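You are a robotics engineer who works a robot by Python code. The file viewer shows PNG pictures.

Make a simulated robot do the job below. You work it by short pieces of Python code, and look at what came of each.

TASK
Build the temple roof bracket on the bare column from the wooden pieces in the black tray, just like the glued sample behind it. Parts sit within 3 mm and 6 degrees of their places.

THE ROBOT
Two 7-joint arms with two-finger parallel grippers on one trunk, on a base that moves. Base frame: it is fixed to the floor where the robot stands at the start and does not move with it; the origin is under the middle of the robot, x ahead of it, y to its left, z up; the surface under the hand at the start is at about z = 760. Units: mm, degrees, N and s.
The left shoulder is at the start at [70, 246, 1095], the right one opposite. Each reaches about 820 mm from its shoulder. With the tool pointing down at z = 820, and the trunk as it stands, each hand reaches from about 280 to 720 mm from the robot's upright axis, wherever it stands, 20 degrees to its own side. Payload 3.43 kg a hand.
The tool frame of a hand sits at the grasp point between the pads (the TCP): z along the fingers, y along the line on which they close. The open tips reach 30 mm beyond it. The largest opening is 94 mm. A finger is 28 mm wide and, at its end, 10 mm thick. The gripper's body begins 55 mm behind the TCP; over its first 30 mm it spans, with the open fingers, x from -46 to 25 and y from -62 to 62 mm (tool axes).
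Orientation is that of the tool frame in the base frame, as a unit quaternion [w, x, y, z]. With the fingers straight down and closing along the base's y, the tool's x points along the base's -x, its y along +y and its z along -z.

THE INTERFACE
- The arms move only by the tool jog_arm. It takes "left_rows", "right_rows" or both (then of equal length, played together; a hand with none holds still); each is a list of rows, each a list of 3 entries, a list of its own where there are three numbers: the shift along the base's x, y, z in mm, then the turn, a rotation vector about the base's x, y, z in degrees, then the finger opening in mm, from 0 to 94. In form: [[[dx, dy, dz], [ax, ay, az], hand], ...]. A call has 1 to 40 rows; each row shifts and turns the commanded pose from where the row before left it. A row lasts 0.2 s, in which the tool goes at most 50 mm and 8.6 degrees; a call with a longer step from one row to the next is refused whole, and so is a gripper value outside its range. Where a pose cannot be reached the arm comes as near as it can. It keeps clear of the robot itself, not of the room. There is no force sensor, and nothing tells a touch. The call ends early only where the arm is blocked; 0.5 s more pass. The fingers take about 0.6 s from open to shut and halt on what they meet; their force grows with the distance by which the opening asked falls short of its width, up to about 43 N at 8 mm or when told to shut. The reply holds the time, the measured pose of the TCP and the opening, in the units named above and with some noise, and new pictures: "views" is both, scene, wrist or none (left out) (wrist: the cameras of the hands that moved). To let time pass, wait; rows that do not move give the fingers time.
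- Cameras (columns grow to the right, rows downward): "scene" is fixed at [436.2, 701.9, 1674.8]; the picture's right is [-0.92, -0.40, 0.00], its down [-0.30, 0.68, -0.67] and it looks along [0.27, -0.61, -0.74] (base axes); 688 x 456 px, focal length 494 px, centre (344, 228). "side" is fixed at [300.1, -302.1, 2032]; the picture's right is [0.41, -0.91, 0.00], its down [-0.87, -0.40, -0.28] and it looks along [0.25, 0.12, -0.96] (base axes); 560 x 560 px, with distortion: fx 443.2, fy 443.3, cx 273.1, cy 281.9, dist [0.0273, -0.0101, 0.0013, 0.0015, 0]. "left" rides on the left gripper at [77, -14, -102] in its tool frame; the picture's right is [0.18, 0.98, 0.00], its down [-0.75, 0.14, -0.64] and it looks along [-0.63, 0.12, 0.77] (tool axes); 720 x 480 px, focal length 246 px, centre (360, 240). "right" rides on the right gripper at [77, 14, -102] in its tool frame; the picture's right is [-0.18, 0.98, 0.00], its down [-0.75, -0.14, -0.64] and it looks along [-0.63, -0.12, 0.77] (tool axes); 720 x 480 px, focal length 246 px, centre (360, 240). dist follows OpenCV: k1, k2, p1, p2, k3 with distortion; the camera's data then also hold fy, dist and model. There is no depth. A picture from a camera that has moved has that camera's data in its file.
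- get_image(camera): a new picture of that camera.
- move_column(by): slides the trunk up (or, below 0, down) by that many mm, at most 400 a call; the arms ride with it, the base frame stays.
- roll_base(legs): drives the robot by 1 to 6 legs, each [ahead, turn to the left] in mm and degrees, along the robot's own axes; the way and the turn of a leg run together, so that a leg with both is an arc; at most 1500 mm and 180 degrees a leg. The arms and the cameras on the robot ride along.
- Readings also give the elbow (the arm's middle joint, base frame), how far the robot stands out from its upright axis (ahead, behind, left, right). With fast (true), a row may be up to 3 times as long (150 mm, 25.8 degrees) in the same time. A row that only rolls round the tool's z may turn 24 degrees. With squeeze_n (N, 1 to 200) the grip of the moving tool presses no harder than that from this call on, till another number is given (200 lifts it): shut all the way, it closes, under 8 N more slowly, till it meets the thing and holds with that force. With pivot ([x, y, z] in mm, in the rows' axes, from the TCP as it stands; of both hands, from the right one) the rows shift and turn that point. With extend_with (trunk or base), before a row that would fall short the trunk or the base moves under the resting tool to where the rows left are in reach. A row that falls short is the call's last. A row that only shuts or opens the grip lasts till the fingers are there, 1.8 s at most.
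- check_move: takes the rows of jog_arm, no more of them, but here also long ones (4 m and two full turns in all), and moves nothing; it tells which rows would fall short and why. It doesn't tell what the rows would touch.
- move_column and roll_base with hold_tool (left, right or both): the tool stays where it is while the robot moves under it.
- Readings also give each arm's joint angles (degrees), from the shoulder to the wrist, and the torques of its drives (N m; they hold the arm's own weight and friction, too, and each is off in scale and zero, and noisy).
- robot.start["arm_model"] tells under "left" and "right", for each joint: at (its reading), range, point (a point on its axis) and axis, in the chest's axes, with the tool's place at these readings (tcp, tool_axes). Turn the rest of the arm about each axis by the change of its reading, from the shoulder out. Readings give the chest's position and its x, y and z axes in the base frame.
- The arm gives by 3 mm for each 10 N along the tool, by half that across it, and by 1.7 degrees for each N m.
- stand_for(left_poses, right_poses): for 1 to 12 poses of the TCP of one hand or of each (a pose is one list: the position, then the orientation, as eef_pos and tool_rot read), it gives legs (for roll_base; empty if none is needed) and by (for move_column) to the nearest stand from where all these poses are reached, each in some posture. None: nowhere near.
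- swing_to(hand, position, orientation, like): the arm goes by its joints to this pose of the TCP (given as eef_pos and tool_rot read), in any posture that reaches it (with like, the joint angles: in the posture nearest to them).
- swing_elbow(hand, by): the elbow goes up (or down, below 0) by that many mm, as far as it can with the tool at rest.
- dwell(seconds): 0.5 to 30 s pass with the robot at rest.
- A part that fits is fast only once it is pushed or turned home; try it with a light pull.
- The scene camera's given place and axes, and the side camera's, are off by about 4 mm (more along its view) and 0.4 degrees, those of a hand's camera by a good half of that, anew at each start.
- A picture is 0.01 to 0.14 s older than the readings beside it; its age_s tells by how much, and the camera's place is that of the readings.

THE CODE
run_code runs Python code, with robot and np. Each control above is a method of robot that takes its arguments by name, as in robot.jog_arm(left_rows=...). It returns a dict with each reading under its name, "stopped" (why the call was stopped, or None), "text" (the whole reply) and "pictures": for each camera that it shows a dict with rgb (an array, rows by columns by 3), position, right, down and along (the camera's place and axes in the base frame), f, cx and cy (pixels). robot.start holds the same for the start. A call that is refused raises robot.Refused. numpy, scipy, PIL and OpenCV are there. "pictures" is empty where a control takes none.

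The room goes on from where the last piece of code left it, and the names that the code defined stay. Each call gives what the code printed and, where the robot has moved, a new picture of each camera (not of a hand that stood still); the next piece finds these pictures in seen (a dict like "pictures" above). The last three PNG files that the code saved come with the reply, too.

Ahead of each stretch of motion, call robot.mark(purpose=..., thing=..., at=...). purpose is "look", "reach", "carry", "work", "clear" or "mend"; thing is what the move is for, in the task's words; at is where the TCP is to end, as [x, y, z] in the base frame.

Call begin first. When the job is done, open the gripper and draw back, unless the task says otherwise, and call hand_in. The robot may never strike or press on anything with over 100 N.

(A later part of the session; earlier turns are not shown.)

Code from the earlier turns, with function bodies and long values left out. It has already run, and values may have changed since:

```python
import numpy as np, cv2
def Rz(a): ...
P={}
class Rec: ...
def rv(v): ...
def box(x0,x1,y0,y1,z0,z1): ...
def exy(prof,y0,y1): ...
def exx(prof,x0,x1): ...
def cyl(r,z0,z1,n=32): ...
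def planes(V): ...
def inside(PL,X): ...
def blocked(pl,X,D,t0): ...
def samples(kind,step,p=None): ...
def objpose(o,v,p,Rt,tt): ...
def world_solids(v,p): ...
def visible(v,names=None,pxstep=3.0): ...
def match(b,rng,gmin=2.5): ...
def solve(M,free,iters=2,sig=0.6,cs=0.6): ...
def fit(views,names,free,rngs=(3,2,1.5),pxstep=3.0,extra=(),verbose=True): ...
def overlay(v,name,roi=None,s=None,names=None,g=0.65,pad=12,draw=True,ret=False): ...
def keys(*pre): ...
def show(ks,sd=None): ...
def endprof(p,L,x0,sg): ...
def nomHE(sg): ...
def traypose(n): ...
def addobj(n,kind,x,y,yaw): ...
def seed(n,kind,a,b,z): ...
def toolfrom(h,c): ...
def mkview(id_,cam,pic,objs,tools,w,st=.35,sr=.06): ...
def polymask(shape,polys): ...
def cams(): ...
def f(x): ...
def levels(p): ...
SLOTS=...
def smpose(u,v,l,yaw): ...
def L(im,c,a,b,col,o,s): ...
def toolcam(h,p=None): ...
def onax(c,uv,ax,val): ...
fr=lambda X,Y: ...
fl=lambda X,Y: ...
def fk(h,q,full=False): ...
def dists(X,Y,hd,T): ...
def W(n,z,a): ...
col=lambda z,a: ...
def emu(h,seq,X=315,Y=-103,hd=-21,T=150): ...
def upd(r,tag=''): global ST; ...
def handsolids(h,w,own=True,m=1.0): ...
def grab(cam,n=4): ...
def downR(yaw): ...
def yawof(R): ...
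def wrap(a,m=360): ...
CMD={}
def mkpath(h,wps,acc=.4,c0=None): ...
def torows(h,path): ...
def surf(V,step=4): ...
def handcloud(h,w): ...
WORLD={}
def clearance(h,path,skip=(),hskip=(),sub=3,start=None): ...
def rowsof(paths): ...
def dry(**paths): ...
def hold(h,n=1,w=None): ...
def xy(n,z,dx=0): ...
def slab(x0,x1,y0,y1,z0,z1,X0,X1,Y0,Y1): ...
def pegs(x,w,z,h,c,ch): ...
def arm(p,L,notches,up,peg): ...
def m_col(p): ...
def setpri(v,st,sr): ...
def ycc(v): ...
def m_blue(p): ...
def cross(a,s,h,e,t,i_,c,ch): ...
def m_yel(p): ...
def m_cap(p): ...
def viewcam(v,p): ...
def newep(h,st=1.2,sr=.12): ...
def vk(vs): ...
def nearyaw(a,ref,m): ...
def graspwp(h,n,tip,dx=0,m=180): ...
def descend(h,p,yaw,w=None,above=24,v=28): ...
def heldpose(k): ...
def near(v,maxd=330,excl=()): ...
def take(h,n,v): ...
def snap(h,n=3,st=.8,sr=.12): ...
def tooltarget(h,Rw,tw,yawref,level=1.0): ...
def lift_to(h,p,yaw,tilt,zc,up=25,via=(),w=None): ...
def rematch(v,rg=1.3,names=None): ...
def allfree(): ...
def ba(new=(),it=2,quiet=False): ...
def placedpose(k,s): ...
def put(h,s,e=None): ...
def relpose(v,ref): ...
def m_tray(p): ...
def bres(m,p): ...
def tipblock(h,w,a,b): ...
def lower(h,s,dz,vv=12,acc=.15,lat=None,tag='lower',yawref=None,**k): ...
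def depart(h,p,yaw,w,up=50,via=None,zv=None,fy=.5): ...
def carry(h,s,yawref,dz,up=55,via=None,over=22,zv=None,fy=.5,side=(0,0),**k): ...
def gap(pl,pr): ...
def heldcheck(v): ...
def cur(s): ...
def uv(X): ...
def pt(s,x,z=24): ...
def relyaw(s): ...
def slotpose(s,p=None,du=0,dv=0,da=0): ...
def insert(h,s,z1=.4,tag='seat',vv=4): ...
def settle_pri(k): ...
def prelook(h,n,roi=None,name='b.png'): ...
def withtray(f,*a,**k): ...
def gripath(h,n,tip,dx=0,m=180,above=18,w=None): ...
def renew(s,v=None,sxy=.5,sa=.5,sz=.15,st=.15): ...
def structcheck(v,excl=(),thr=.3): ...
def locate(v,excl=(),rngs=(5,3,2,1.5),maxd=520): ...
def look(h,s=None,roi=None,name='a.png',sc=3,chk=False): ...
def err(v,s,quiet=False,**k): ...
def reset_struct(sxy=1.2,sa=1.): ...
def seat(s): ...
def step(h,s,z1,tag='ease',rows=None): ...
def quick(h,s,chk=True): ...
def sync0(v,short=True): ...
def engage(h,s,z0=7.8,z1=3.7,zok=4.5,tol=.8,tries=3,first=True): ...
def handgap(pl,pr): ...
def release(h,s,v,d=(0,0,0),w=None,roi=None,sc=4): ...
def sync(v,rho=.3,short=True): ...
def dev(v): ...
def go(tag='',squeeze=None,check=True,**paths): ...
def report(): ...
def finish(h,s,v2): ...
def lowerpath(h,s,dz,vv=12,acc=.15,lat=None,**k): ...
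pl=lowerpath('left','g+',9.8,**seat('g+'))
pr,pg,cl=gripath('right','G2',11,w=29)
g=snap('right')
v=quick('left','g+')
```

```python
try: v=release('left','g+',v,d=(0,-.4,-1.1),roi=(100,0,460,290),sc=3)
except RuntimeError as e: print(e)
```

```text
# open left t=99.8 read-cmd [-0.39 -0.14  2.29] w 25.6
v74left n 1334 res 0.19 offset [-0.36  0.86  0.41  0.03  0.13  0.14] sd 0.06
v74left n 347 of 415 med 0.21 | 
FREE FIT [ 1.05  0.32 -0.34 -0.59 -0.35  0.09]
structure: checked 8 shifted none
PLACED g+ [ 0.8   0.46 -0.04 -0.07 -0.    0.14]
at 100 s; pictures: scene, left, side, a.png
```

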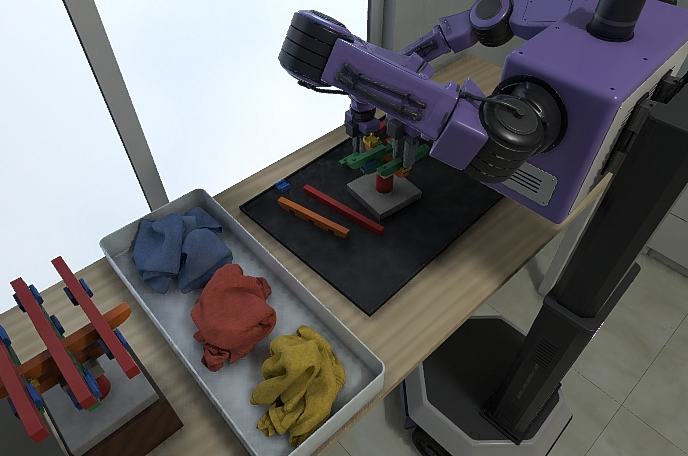

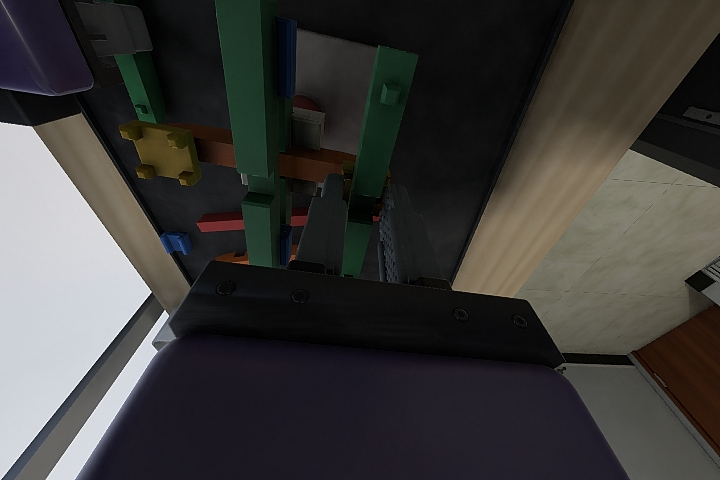

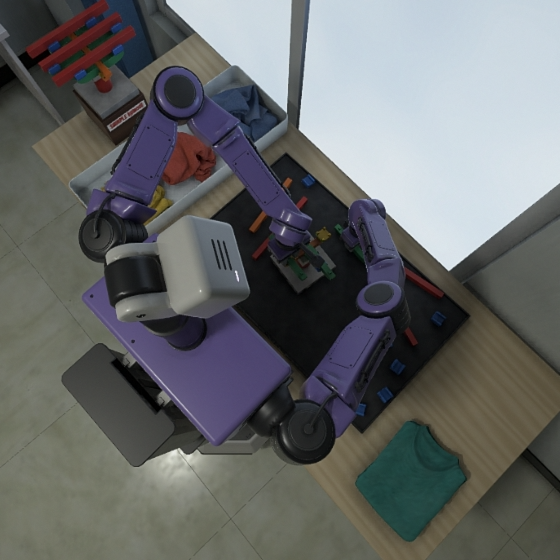

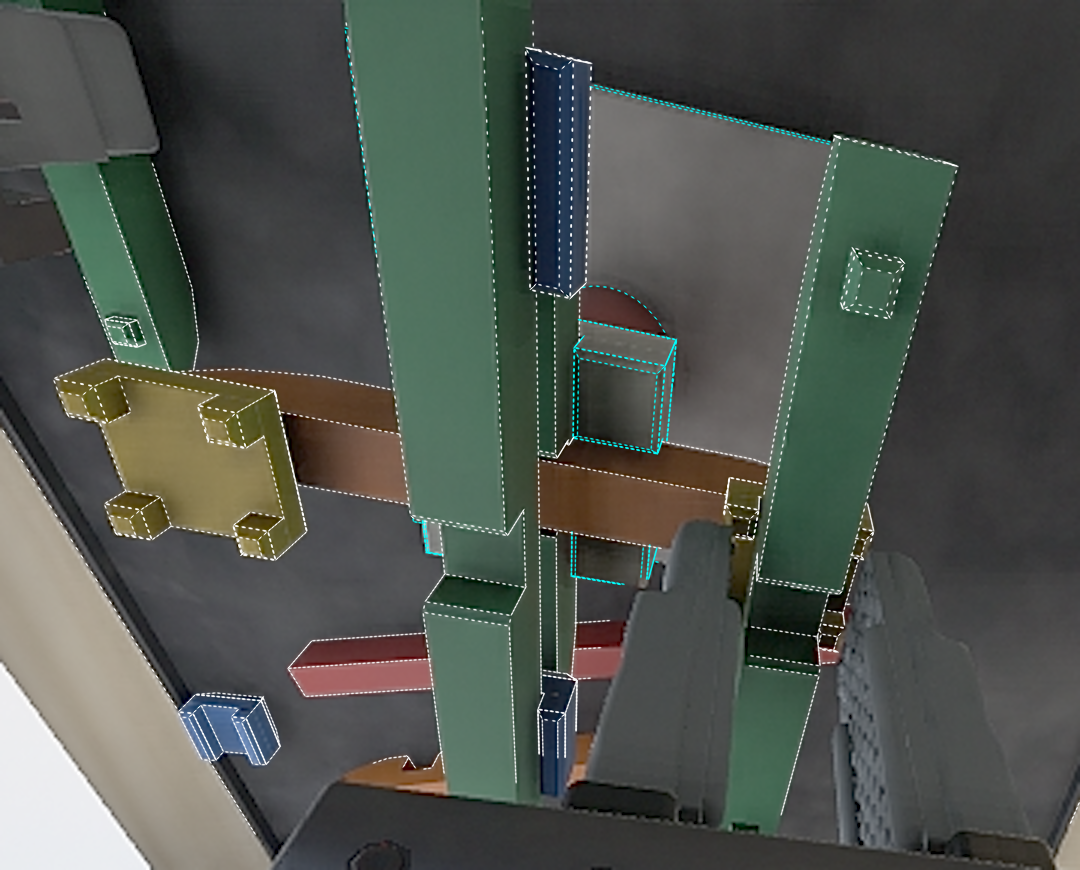

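```python
print([P['OL.'+a] for a in('x','y','yaw')])
yg=nearyaw(P['OL.yaw'],170,180); pg=np.array([P['OL.x'],P['OL.y'],P['trayz']+10.5+30])+Rz(yg)@[29,0,0]; print(pg,yg)
pl=depart('left',pg+[0,0,33],yg,29,up=45,via=(760,-60),zv=995,fy=.5)
print(len(pl),withtray(clearance,'left',pl))
print(seat('g-'))
pr0,p=carry('right','g-',60,24,up=150,over=16,fy=.45,side=(8,-5),**seat('g-'))
print(len(pr0),p,withtray(clearance,'right',pr0))
print([ (np.round(a['p']).astype(int).tolist()) for a in pr0])
for d in (0,2,4):
    pr=(hold('right',d) if d else [])+pr0; print(d,len(pr),handgap(pl,pr))
print(robot.check_move(**rowsof(dict(left=pl,right=pr)))['text'])
```

```text
[np.float64(849.786020714303), np.float64(-40.15666549163806), np.float64(-10.185981073595109)]
[821.24 -35.03 805.23] 169.81401892640488
18 [(5.4, 1, 'hand', '@g+'), (5.9, 0, 'hand', '@y+'), (11.8, 11, 'hand', '@gl'), (19.6, 17, 'hand', 'OL'), (22.2, 0, 'hand', '@o1')]
{'du': np.float64(-0.2564280622411574), 'dv': np.float64(-0.06275735671188015), 'da': np.float64(-0.21660332982830935)}
11 [ 772.18 -232.92  946.82] [(13.8, 0, 'hand', '@y-'), (14.0, 2, 'part', 'R3'), (15.2, 0, 'part', 'R2'), (15.9, 10, 'part', '@y-')]
[[832, -316, 812], [833, -316, 831], [834, -317, 859], [836, -318, 886], [837, -319, 914], [838, -319, 943], [824, -300, 970], [801, -270, 985], [781, -245, 987], [773, -233, 977], [772, -233, 971]]
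0 11 [104, 105, 104, 90, 78, 71, 53, 30, 21, 31, 53, 59, 63, 65, 70, 78, 74, 71]
2 13 [103, 103, 103, 89, 75, 70, 74, 86, 74, 60, 64, 60, 63, 65, 70, 78, 74, 71]
4 15 [103, 103, 103, 94, 82, 69, 72, 85, 95, 102, 103, 93, 74, 65, 70, 78, 74, 71]
every row is in reach
at 100 s; pictures: scene, side
```

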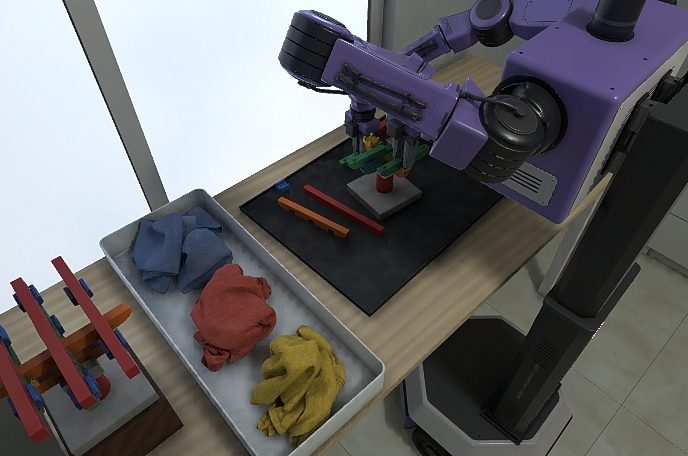

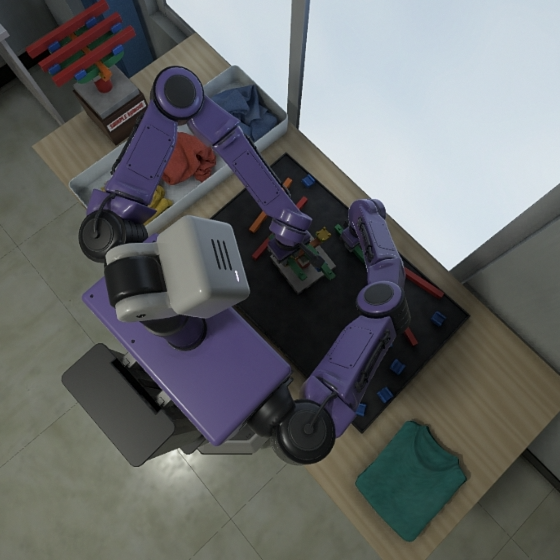

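```python
pl=depart('left',pg+[0,0,33],yg,29,up=45,via=(785,-25),zv=1000,fy=.5)
cl=withtray(clearance,'left',pl); pr=hold('right',4)+pr0; hg=handgap(pl,pr); print(len(pl),cl,hg)
assert min(hg)>55 and all(c[0]>17 for c in cl if c[1]>2)
robot.mark(purpose='carry',thing='short green arm',at=np.round(p).tolist())
r=go('carry',left=pl,right=pr)
vl=prelook('left','OL'); sync(vl,0,short=False)
v=look('right','g-',(200,0,560,290),chk=True); sync(v,0,short=False)
```

```text
18 [(5.4, 1, 'hand', '@g+'), (5.9, 0, 'hand', '@y+'), (19.6, 17, 'hand', 'OL'), (22.2, 0, 'hand', '@o1'), (24.5, 0, 'hand', '@gl')] [103, 103, 103, 94, 83, 77, 88, 104, 114, 125, 128, 115, 91, 77, 78, 80, 74, 71]
# carry left t=104.0 read-cmd [-0.04 -0.57  3.87] w 28.2 q [96, 46, 47, 102, 70, 59, 51]
# carry right t=104.0 read-cmd [ 1.42 -0.08  0.68] w 15.2 q [106, 2, 57, 83, -47, -72, 9]
v75left n 642 res 0.23 offset [-0.07 -0.4   1.26 -0.03 -0.04  0.12] sd 0.13
OL moved by [-0.48 -0.13  0.02] resid 0.10 found 0.74
v76right n 1519 res 0.27 offset [ 1.46 -0.27 -0.73  0.04  0.01  0.  ] sd 0.06
held change [ 0.15 -0.07 -0.29 -0.04  0.13 -0.02] sd [0.16 0.09 0.26 0.2  0.32 0.09]
structure: checked 9 shifted {'y+': array([ 0.32, -0.01, -0.  , -0.09, -0.01,  0.26]), 'b1+': array([-0.05, -0.36, -0.01, -0.11, -0.03, -0.29])}
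seat {'du': -0.26, 'dv': -0.05, 'da': -0.21}
>>> part - seat g- [ 0.47 -1.46 23.43] rot [-0.03  0.03 -0.01]
at 104 s; pictures: scene, right, left, side, a.png
```

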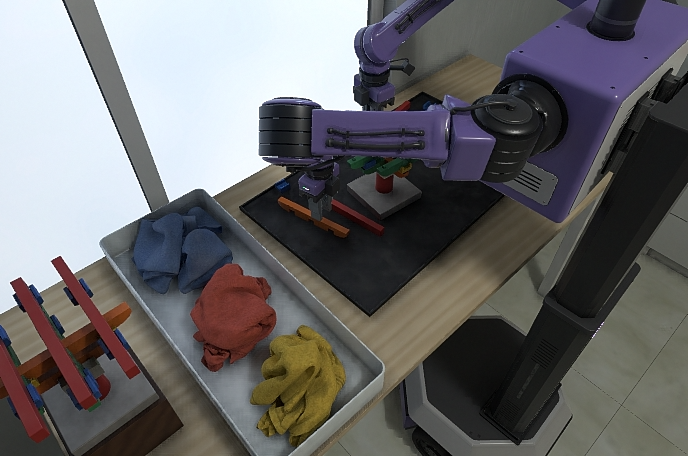

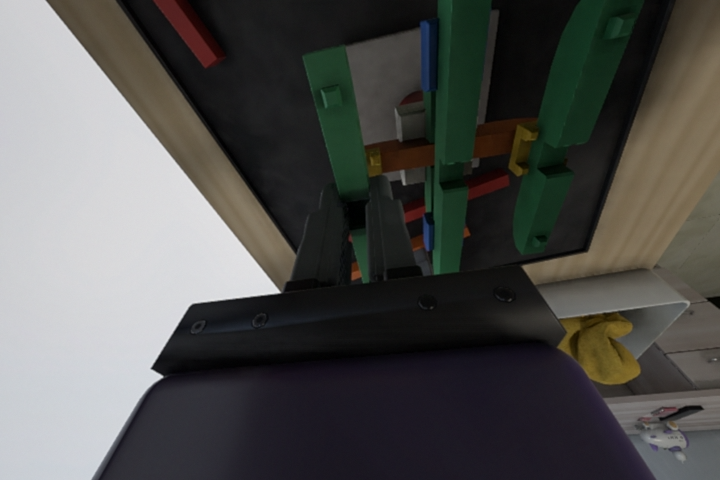

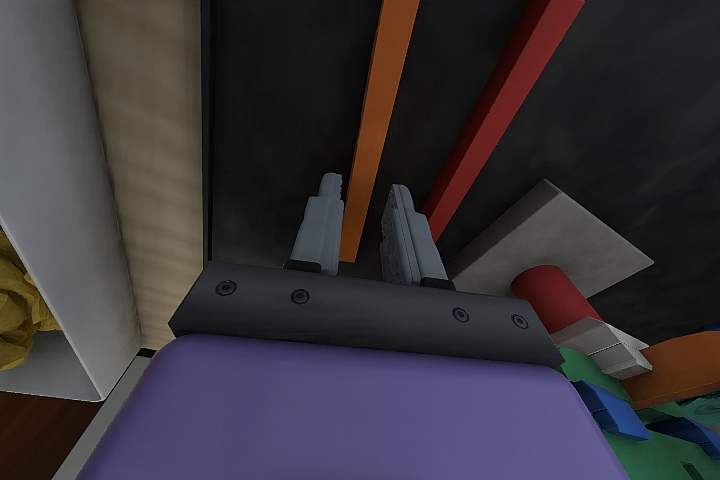

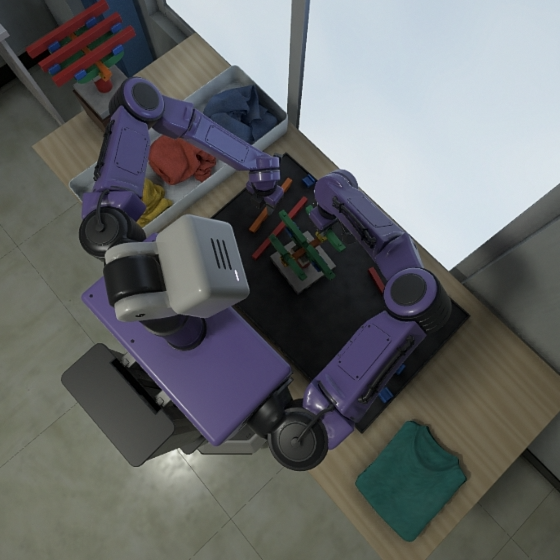

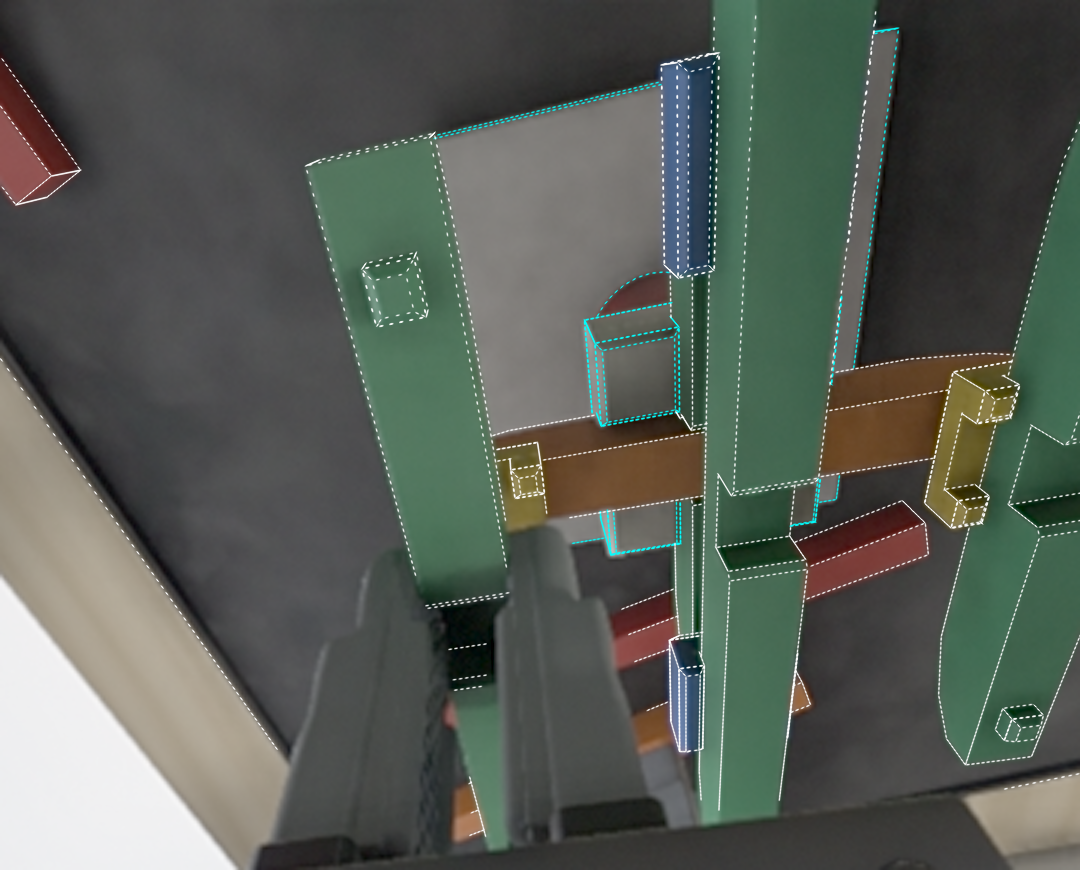

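```python
_seat3=seat
OVR={'g-':dict(du=-.45,dv=-.2)}
def seat(s):
    k=_seat3(s); k.update(OVR.get(s,{})); return k
pr=lowerpath('right','g-',9.8,**seat('g-'))
pl,pg,cl=gripath('left','OL',10.8,dx=29,w=29); print(pg); assert min([c[0] for c in cl if c[3] not in('OL','TRAY')]+[99])>9
robot.mark(purpose='carry',thing='short green arm',at=np.round(p).tolist())
r=go('lower',squeeze=22,left=pl+[pl[-1]],right=pr)
g=snap('left'); take('left','OL',g); ba([g],quiet=True); sync(g,0)
v=quick('right','g-'); sync(v,.35)
```

```text
grip clearance [(7.8, 1, 'hand', 'OL'), (19.0, 3, 'hand', '@gl')]
[821.2  -35.05 805.51]
# lower left t=106.5 read-cmd [-0.2  -1.05  3.49] w 15.1
# lower right t=106.5 read-cmd [ 0.32 -1.53  0.62] w 15.2
v77left n 418 res 0.25 offset [ 0.31 -0.55  1.28  0.01 -0.1  -0.01] sd 0.16
as it lay, in tool frame [28.53 -0.47 42.13] yaw 0.00569407964493962
v77left n 114 of 150 med 0.10 | 
hOL.x=28.12(0.13)  hOL.y=-0.03(0.12)  hOL.z=42.21(0.22)  hOL.a=-0.35(0.30)  hOL.b=-0.16(0.24)  hOL.c=-179.97(0.07)
v78right n 1481 res 0.23 offset [-0.1   0.43  0.04 -0.06 -0.    0.  ] sd 0.06
dev [-0.1   0.43  0.04]
structure: checked 9 shifted none
>>> part - seat g- [0.27 0.28 9.84] rot [-0.03  0.05  0.  ]
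at 107 s; pictures: scene, right, left, side
```

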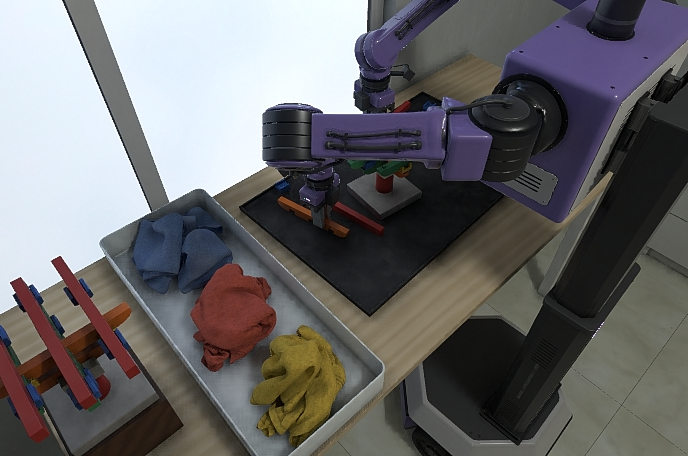

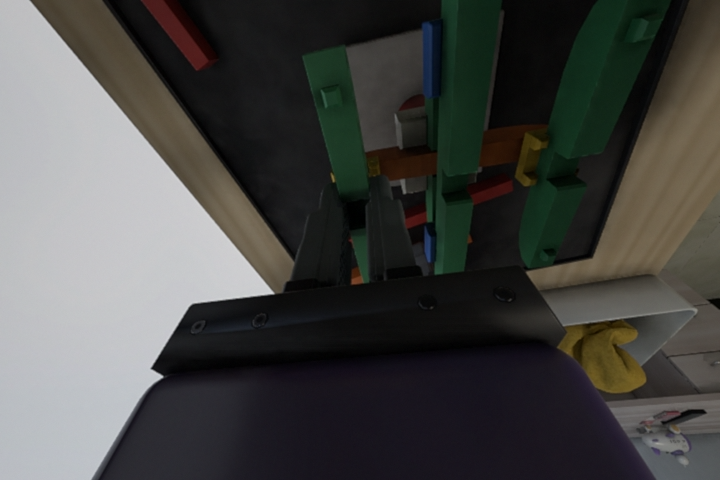

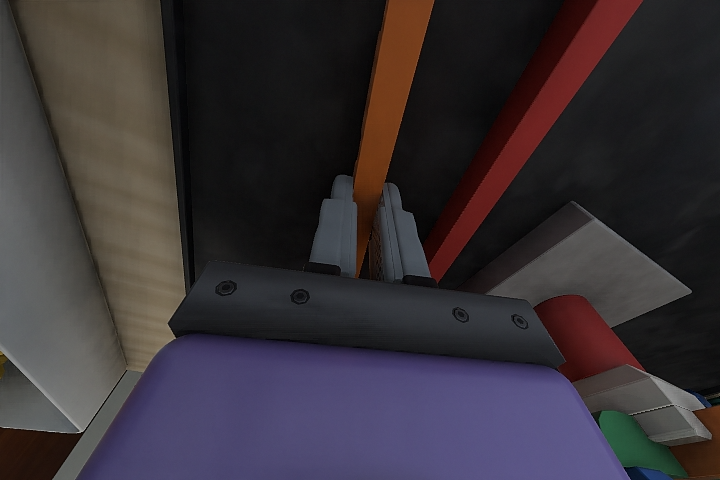

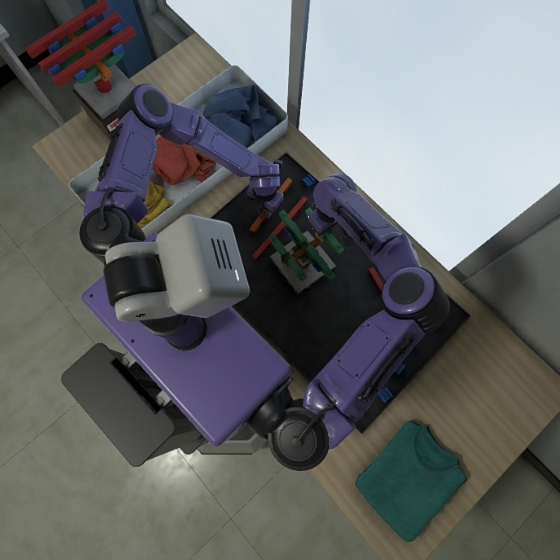

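```python
step('right','g-',5.2,rows=3); v=quick('right','g-'); print(v['shift']); e=v['serr'][0]
tipped=any(abs(d[2])>.3 or np.abs(d[3:5]).max()>.45 for d in v['shift'].values())
if not tipped and np.abs(e[:2]).max()<1.3:
    sync(v,.4); step('right','g-',0.7,rows=2); v=quick('right','g-'); print(v['shift'])
```

```text
step [ 0.09 -0.15 -4.64]
# ease right t=107.7 read-cmd [ 0.41 -0.35  1.22] w 15.2
v79right n 1479 res 0.23 offset [-0.23  0.4   0.27 -0.04  0.01  0.01] sd 0.06
dev [-0.24  0.55  0.27]
structure: checked 9 shifted none
>>> part - seat g- [0.21 0.4  5.47] rot [-0.01  0.04  0.01]
{}
step [ 0.08 -0.12 -4.59]
# ease right t=108.5 read-cmd [-0.09  0.25  0.92] w 15.2
v80right n 1468 res 0.24 offset [-0.18  0.27  0.3  -0.07  0.01 -0.01] sd 0.05
dev [-0.29  0.46  0.41]
structure: checked 8 shifted none
>>> part - seat g- [0.1  0.28 1.  ] rot [-0.03  0.06 -0.01]
{}
at 108 s; pictures: scene, right, side
```

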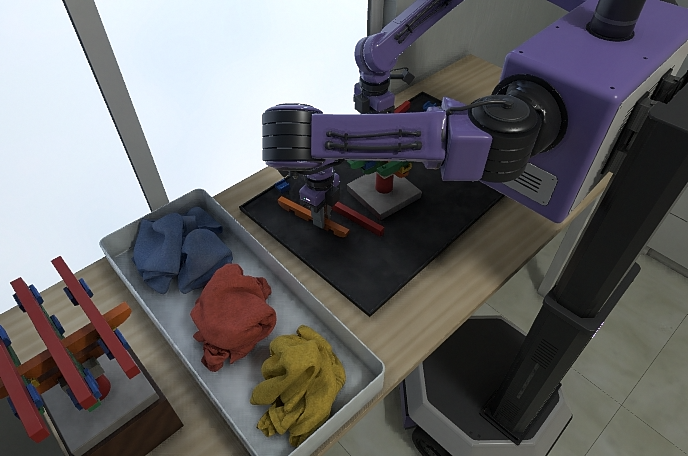

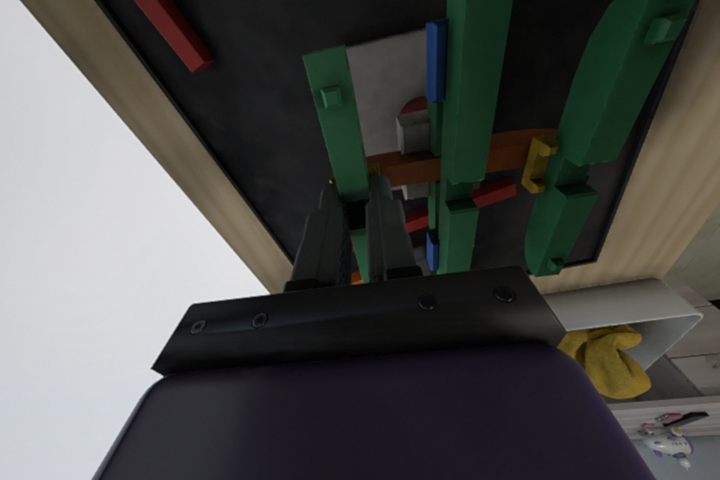

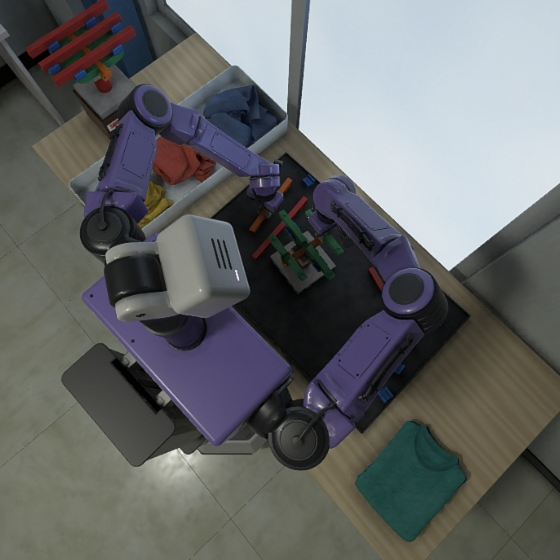

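```python
try: v=release('right','g-',v)
except RuntimeError as e: print(e)
def report():
    for s in SLOTS:
        if '@'+s in WORLD:
            n=WORLD['@'+s]['name']; kind,u,v_,l,yw=SLOTS[s]
            print('%-4s'%s,'du,dv',np.round(np.array(pt(s,0)[:2])-[u,v_],2),'z,a,b',np.round([P[n+'.'+a] for a in 'zab'],2),'yaw %.2f'%relyaw(s))
report(); print(seat('ol'))
for n in ('B2','B4','B5','B6','B7','B8','R1','R2','R3'): print(n,np.round([P[n+'.'+a] for a in('x','y','yaw')],1))
```

```text
# open right t=109.0 read-cmd [0.01 0.35 0.62] w 24.8
v81right n 1375 res 0.23 offset [-0.05  0.32  0.16 -0.08  0.01 -0.01] sd 0.06
v81right n 306 of 436 med 0.14 | 
FREE FIT [-0.5  -0.37  0.2  -0.04  0.17 -0.29]
structure: checked 9 shifted {'b1-': array([-0.08,  0.23, -0.03,  0.48, -0.01,  0.21])}
PLACED g- [-0.33 -0.35  0.01  0.03  0.02 -0.27]
cap  du,dv [-0.17 -0.38] z,a,b [-0.03 -0.02 -0.12] yaw -0.20
g1   du,dv [ 0.14 -0.55] z,a,b [-0.05 -0.2   0.02] yaw 0.06
o1   du,dv [ 0.08 -0.76] z,a,b [-0.07  0.3   0.06] yaw -0.50
b1+  du,dv [ 0.22 -1.4 ] z,a,b [0.03 0.21 0.21] yaw -0.33
b1-  du,dv [-0.42 -0.31] z,a,b [-0.14 -0.11 -0.06] yaw -0.25
y+   du,dv [ 0.94 -0.09] z,a,b [ 0.06 -0.04  0.  ] yaw 0.00
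y-   du,dv [-0.43 -0.08] z,a,b [0.03 0.07 0.04] yaw -0.49
gl   du,dv [-0.23 -0.87] z,a,b [ 0.11  0.01 -0.02] yaw -0.44
g+   du,dv [0.82 0.56] z,a,b [-0.01 -0.28 -0.12] yaw 0.16
g-   du,dv [-0.32 -0.36] z,a,b [0.01 0.03 0.02] yaw -0.27
{'du': np.float64(0.09352011466142694), 'dv': np.float64(-0.09275962372148136), 'da': np.float64(-0.42045347781019)}
B2 [ 974.  -111.9   63.6]
B4 [ 722.2 -620.1   74.3]
B5 [ 599.5 -508.4   30.2]
B6 [ 547.1 -560.6  -16.1]
B7 [ 462.7 -555.6   59.6]
B8 [ 399.6 -504.4  -82. ]
R1 [794.1 -96.5 -14.7]
R2 [ 704.5 -488.2   50.5]
R3 [ 817.6 -487.2   77.4]
at 109 s; pictures: scene, right, side
```

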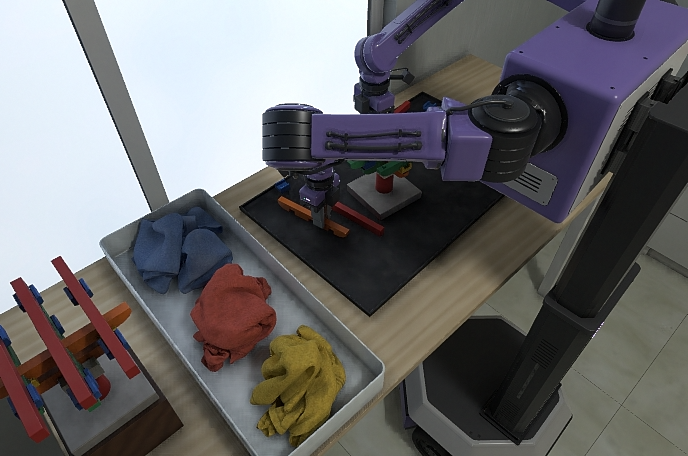

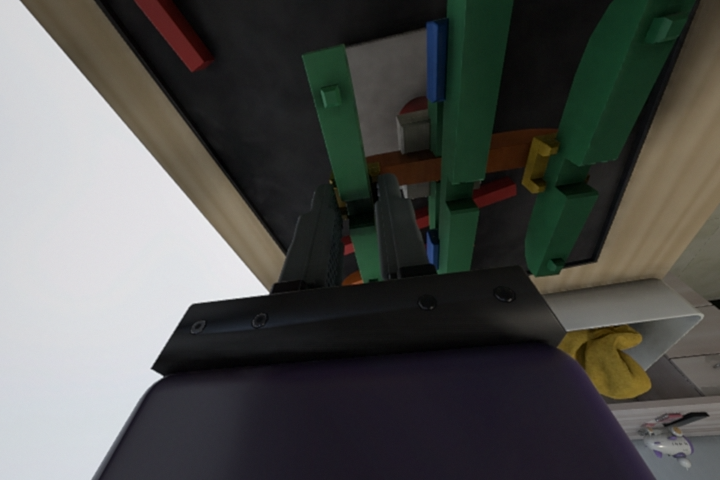

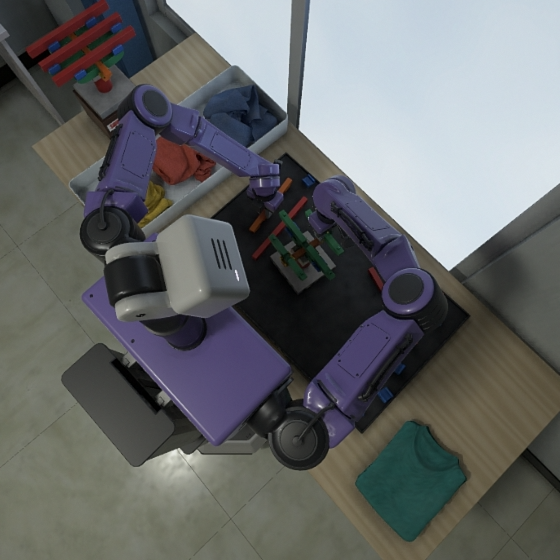

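```python
OVR['ol']=dict(du=.1,dv=-.15,da=-.52)
def blockwp(h,n,yawref,tip=5.5):
    return np.array([P[n+'.x'],P[n+'.y'],P['trayz']+tip+30]),nearyaw(P[n+'.yaw'],yawref,90)
pb,yb=blockwp('right','B5',30)
pr=depart('right',pb+[0,0,36],yb,41,up=45,via=(700,-380),zv=985)
print(len(pr),pb,yb,withtray(clearance,'right',pr))
pl0,p=carry('left','ol',150,34,up=175,over=12,fy=.5,side=(6,14),**seat('ol'))
print(len(pl0),p,withtray(clearance,'left',pl0))
print([ (np.round(a['p']).astype(int).tolist()) for a in pl0])
for d in (0,2):
    pl=(hold('left',d) if d else [])+pl0; print(d,len(pl),handgap(pl,pr))
```

```text
13 [ 599.49 -508.36  800.18] 30.20493991439872 [(4.7, 0, 'hand', '@y-'), (5.5, 0, 'hand', '@g-'), (19.3, 12, 'hand', 'B5'), (20.8, 0, 'hand', '@o1'), (22.7, 0, 'hand', '@gl')]
13 [ 696.85 -187.62  948.9 ] [(10.0, 12, 'part', '@g+'), (10.0, 12, 'part', '@gl'), (10.1, 12, 'part', '@g-'), (15.0, 0, 'part', 'B2'), (19.2, 0, 'hand', '@gl'), (22.0, 12, 'hand', '@g+')]
[[822, -34, 813], [822, -33, 835], [823, -30, 865], [824, -28, 895], [825, -26, 925], [826, -23, 954], [816, -35, 982], [789, -70, 989], [761, -105, 993], [734, -141, 995], [711, -170, 995], [698, -186, 990], [697, -188, 983]]
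0 13 [92, 94, 113, 155, 199, 241, 264, 255, 244, 234, 228, 221, 220]
2 15 [92, 93, 116, 158, 195, 236, 277, 314, 330, 318, 301, 272, 242, 223, 220]
at 109 s; pictures: none, as the robot has not moved
```

```python
pl,p=carry('left','ol',150,34,up=188,over=16,fy=.5,side=(6,14),**seat('ol'))
print(withtray(clearance,'left',pl),min(handgap(pl,pr)))
robot.mark(purpose='carry',thing='long orange arm',at=np.round(p).tolist())
r=go('carry',left=pl,right=pr)
vr=prelook('right','B5'); sync(vr,0,short=False)
v=look('left','ol',(180,0,540,290),chk=True); sync(v,0,short=False)
```

```text
[(10.0, 13, 'part', '@g+'), (10.0, 13, 'part', '@gl'), (10.1, 13, 'part', '@g-'), (15.0, 0, 'part', 'B2'), (19.2, 0, 'hand', '@gl'), (22.0, 13, 'hand', '@g+')] 92
# carry left t=112.4 read-cmd [ 0.55 -0.28  0.5 ] w 15.1 q [109, 26, 60, 116, 76, 74, 53]
# carry right t=112.4 read-cmd [-0.09 -0.24  0.52] w 40.4 q [107, 47, 29, 110, -83, -48, 20]
v82right n 687 res 0.20 offset [ 0.33  1.06 -0.16 -0.19  0.07  0.21] sd 0.10
B5 moved by [ 0.03 -0.05 -0.11] resid 0.21 found 0.76
v83left n 1682 res 0.19 offset [-0.14  0.51 -1.02 -0.09 -0.12  0.01] sd 0.05
held change [ 0.04 -0.16  0.23 -0.37 -0.94 -0.25] sd [0.14 0.08 0.38 0.18 0.68 0.12]
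structure: checked 9 shifted {'gl': array([ 0.06, -0.19, -0.09, -0.49,  0.06, -0.03])}
seat {'du': 0.1, 'dv': -0.15, 'da': -0.52}
>>> part - seat ol [ 0.28 -0.47 32.96] rot [-0.2   0.09 -0.03]
at 112 s; pictures: scene, right, left, side, a.png
```

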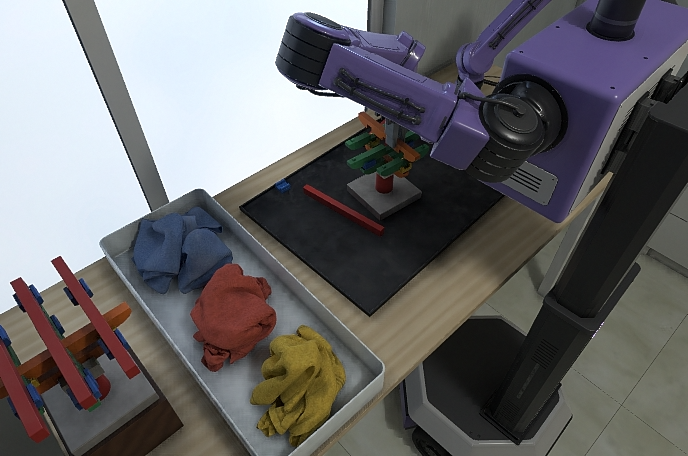

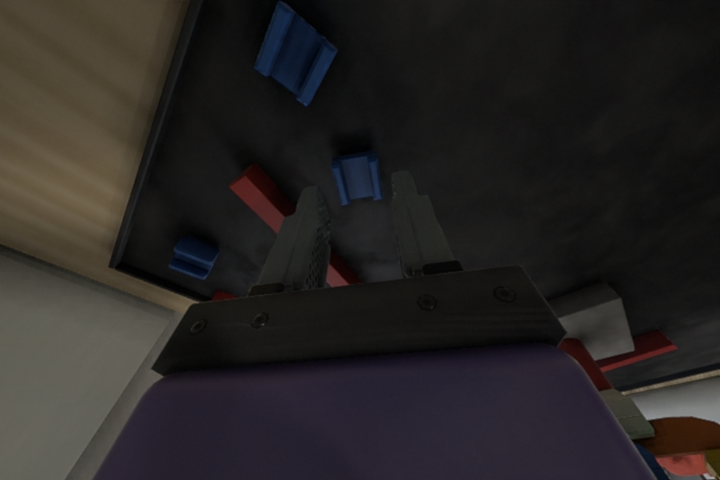

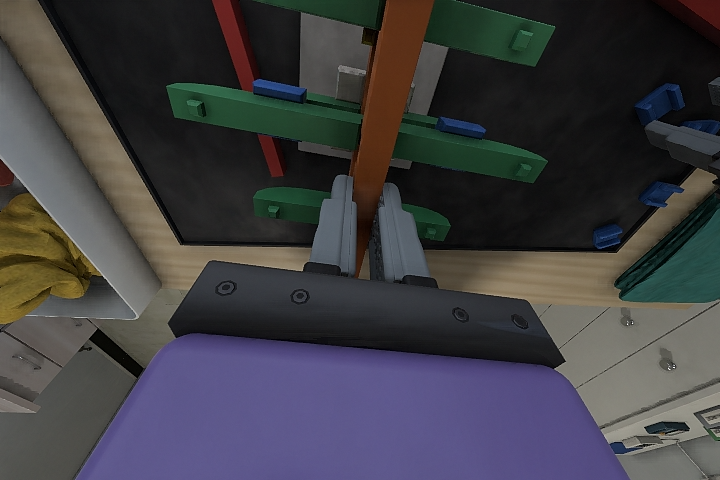

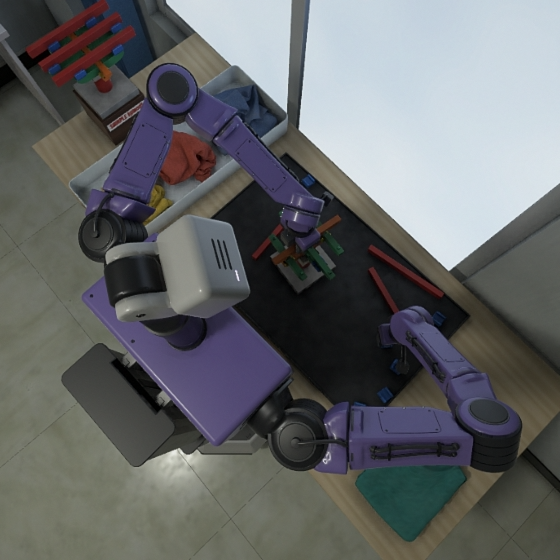

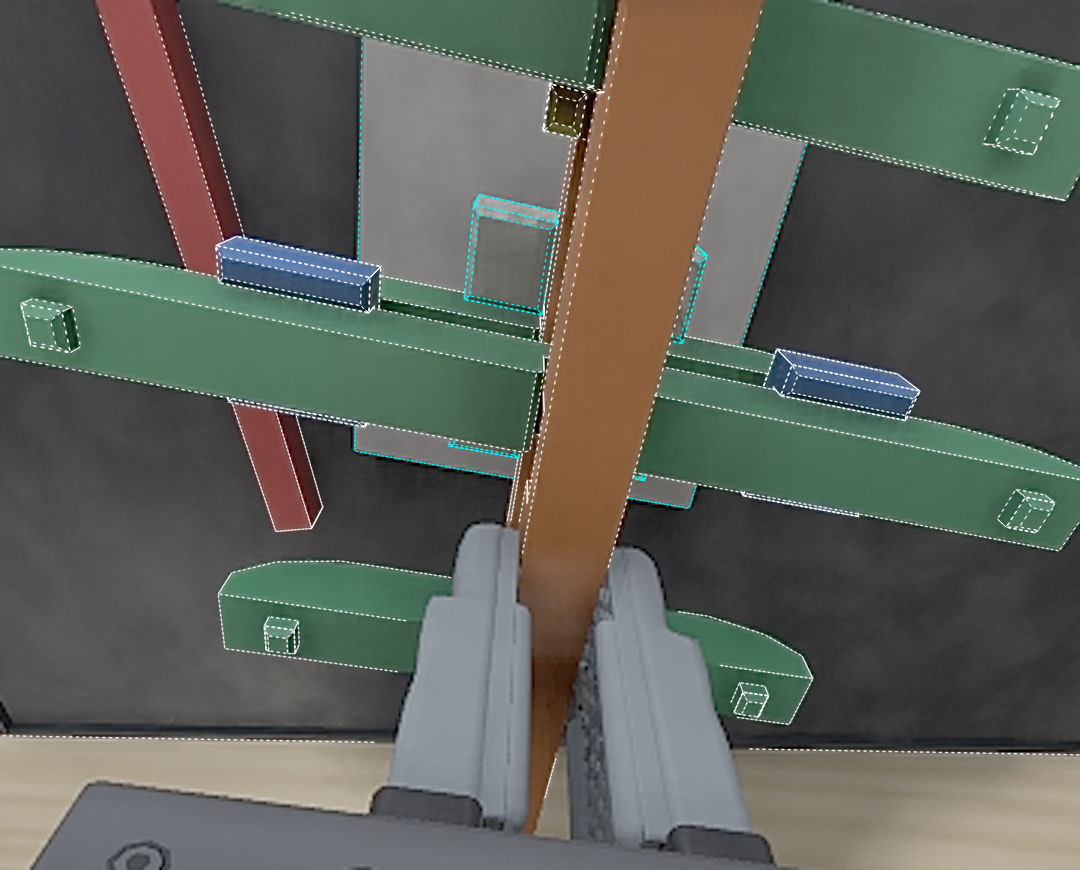

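```python
pl=lowerpath('left','ol',14.3,lat=6,**seat('ol'))
pr,pg,cl=gripath('right','B5',5.5,m=90,w=41); assert min([c[0] for c in cl if c[3] not in('B5','TRAY')]+[99])>9
r=go('lower',squeeze=20,left=pl,right=pr+[pr[-1]])
g=snap('right'); take('right','B5',g); ba([g],quiet=True); sync(g,0)
v=quick('left','ol'); sync(v,.35); heldcheck(v)
```

```text
grip clearance [(3.3, 2, 'hand', 'B5'), (21.2, 3, 'hand', 'R2')]
# lower left t=114.7 read-cmd [ 0.46 -0.23  3.26] w 15.1
# lower right t=114.7 read-cmd [-0.88 -1.76 -0.1 ] w 29.6
v84right n 737 res 0.20 offset [ 0.44  0.23 -0.06 -0.14  0.14  0.18] sd 0.07
as it lay, in tool frame [ 0.38  0.06 35.44] yaw -0.1848248814041824
v84right n 215 of 237 med 0.24 | 
hB5.x=0.38(0.15)  hB5.y=-0.02(0.13)  hB5.z=35.52(0.21)  hB5.a=0.08(0.35)  hB5.b=-0.07(0.23)  hB5.c=-0.07(0.27)
v85left n 1513 res 0.27 offset [ 0.16  0.54  0.68  0.3   0.01 -0.09] sd 0.05
dev [0.16 0.54 0.68]
structure: checked 9 shifted {'g1': array([-0.36, -0.15, -0.  , -0.  , -0.  , -0.05]), 'y-': array([-0.32, -0.4 ,  0.01,  0.02, -0.01, -0.02]), 'gl': array([ 0.12,  0.12, -0.26, -0.61, -0.02, -0.01]), 'g+': array([-0.01, -0.5 , -0.07, -0.08,  0.  , -0.11])}
>>> part - seat ol [ 0.25 -0.69 14.89] rot [-0.26 -0.16 -0.09]
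held change [ 0.    0.06 -0.19  0.47  0.31  0.07] sd [0.18 0.08 0.4  0.19 0.69 0.12]
at 115 s; pictures: scene, right, left, side
```

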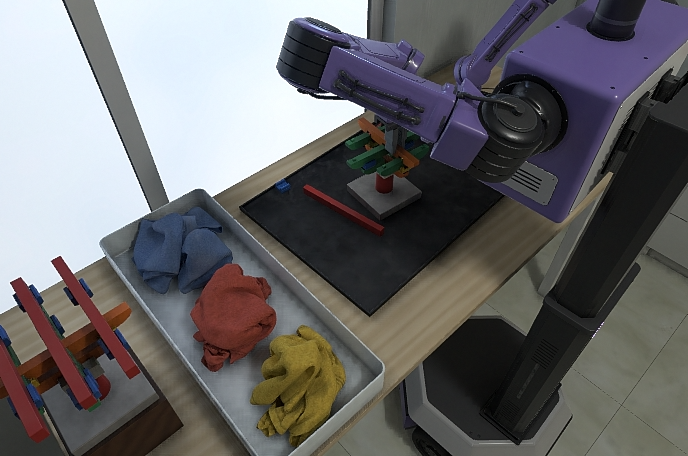

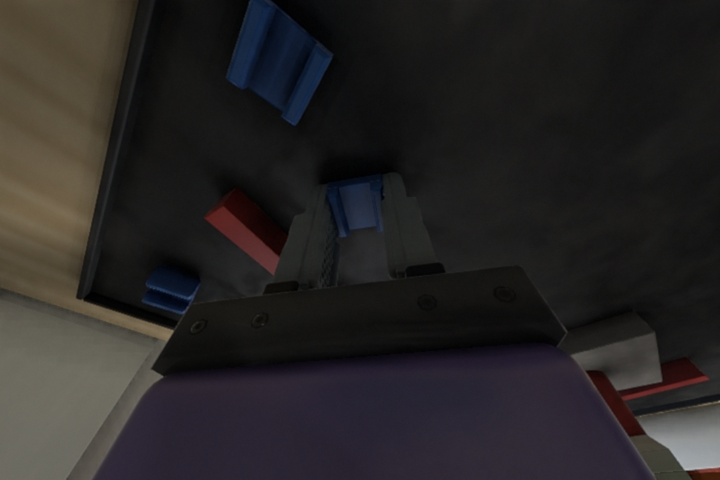

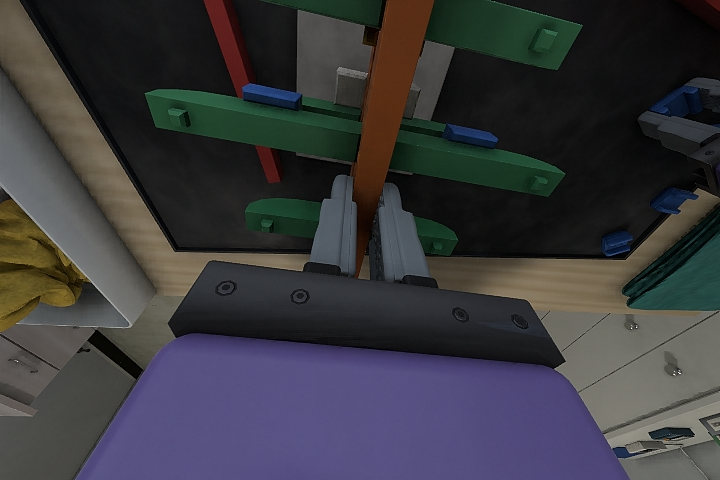

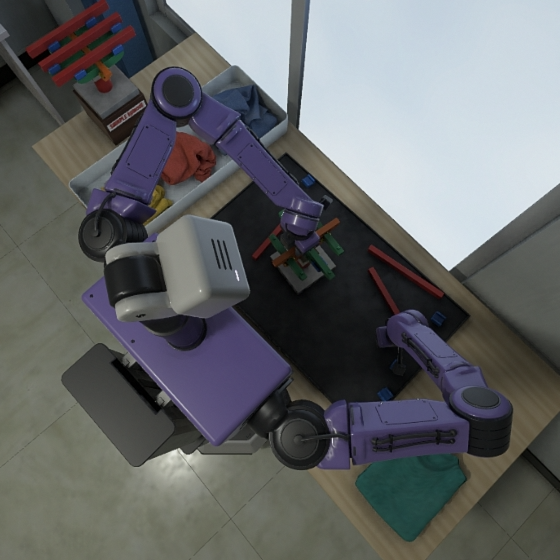

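```python
v=snap('left'); locate(v,rngs=(4,2.5,1.5)); sh=structcheck(v)
overlay(v,'a.png',(130,0,590,270),3,g=.55)
```

```text
v86left n 1510 res 0.27 offset [ 0.09  0.3   0.43  0.19  0.01 -0.06] sd 0.05
structure: checked 9 shifted {'g1': array([-0.36, -0.15, -0.  , -0.  , -0.  , -0.05]), 'y-': array([-0.31, -0.41,  0.01,  0.02, -0.01, -0.02]), 'gl': array([ 0.12,  0.11, -0.26, -0.61, -0.02, -0.01]), 'g+': array([-0.02, -0.5 , -0.07, -0.07, -0.01, -0.11])}
at 115 s; pictures: a.png
```

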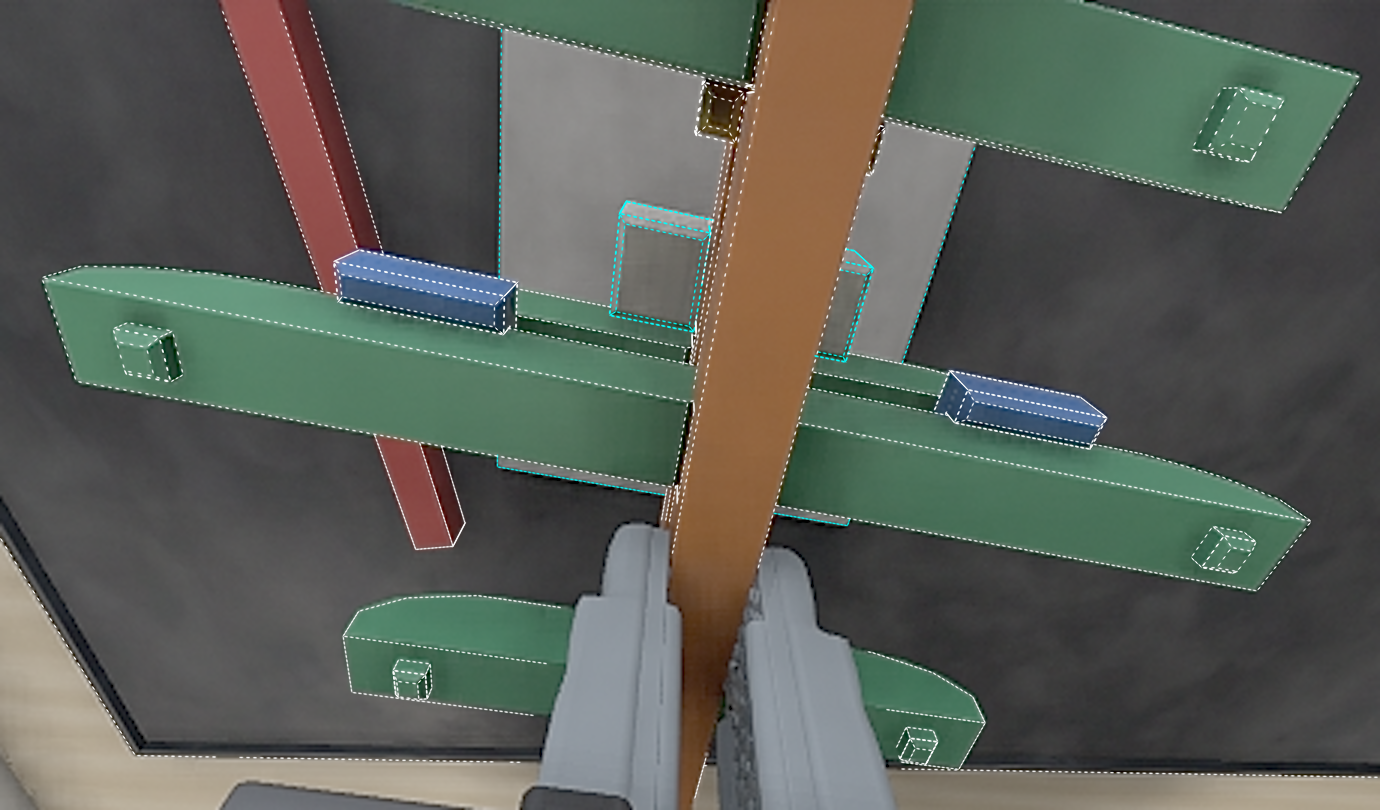

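```python
for q in ('g+','g-','gl','y+','y-'): renew(q,v,.4,.3)
ba([v],quiet=True); report()
e=np.array([pt(k,0)[1] for k in('g+','gl','g-')])-[60,0,-60]; OVR['ol']['dv']=(e.max()+e.min())/2; print(OVR['ol'])
v['serr']=err(v,'ol',**seat('ol')); v['used']=True; sync(v,.5)
```

```text
cap  du,dv [-0.18 -0.38] z,a,b [-0.04 -0.03 -0.11] yaw -0.22
g1   du,dv [ 0.16 -0.53] z,a,b [-0.05 -0.2   0.02] yaw 0.06
o1   du,dv [ 0.04 -0.77] z,a,b [-0.03  0.29  0.01] yaw -0.47
b1+  du,dv [ 0.36 -1.08] z,a,b [0.02 0.1  0.21] yaw -0.34
b1-  du,dv [-0.45 -0.27] z,a,b [-0.13 -0.16 -0.06] yaw -0.31
y+   du,dv [ 0.91 -0.06] z,a,b [ 0.04 -0.04 -0.01] yaw 0.01
y-   du,dv [-0.6  -0.29] z,a,b [0.03 0.08 0.03] yaw -0.48
gl   du,dv [ 0.01 -0.38] z,a,b [-0.08 -0.43  0.01] yaw -0.40
g+   du,dv [0.73 0.29] z,a,b [-0.02 -0.31 -0.08] yaw 0.14
g-   du,dv [-0.37 -0.32] z,a,b [-0.07  0.08 -0.16] yaw -0.11
{'du': 0.1, 'dv': np.float64(-0.04305141468533222), 'da': -0.52}
>>> part - seat ol [ 0.29 -0.72 15.17] rot [-0.12 -0.02 -0.01]
at 115 s; pictures: none, as the robot has not moved
```

```python
OVR['ol']['du']=.15
step('left','ol',9.6,rows=4); v=quick('left','ol'); print(v['shift'])
```

```text
step [-0.08 -0.35 -5.18]
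# ease left t=115.8 read-cmd [ 0.22 -1.05  2.3 ] w 15.1
v87left n 1594 res 0.21 offset [ 0.65 -0.36  0.96  0.05 -0.1   0.  ] sd 0.04
dev [ 0.63 -0.07  1.36]
structure: checked 9 shifted {'g1': array([ 0.43, -0.02, -0.  , -0.02,  0.02,  0.03])}
>>> part - seat ol [-0.79 -0.09 10.59] rot [-0.09  0.06  0.  ]
{'g1': array([ 0.43, -0.02, -0.  , -0.02,  0.02,  0.03])}
at 116 s; pictures: scene, left, side
```

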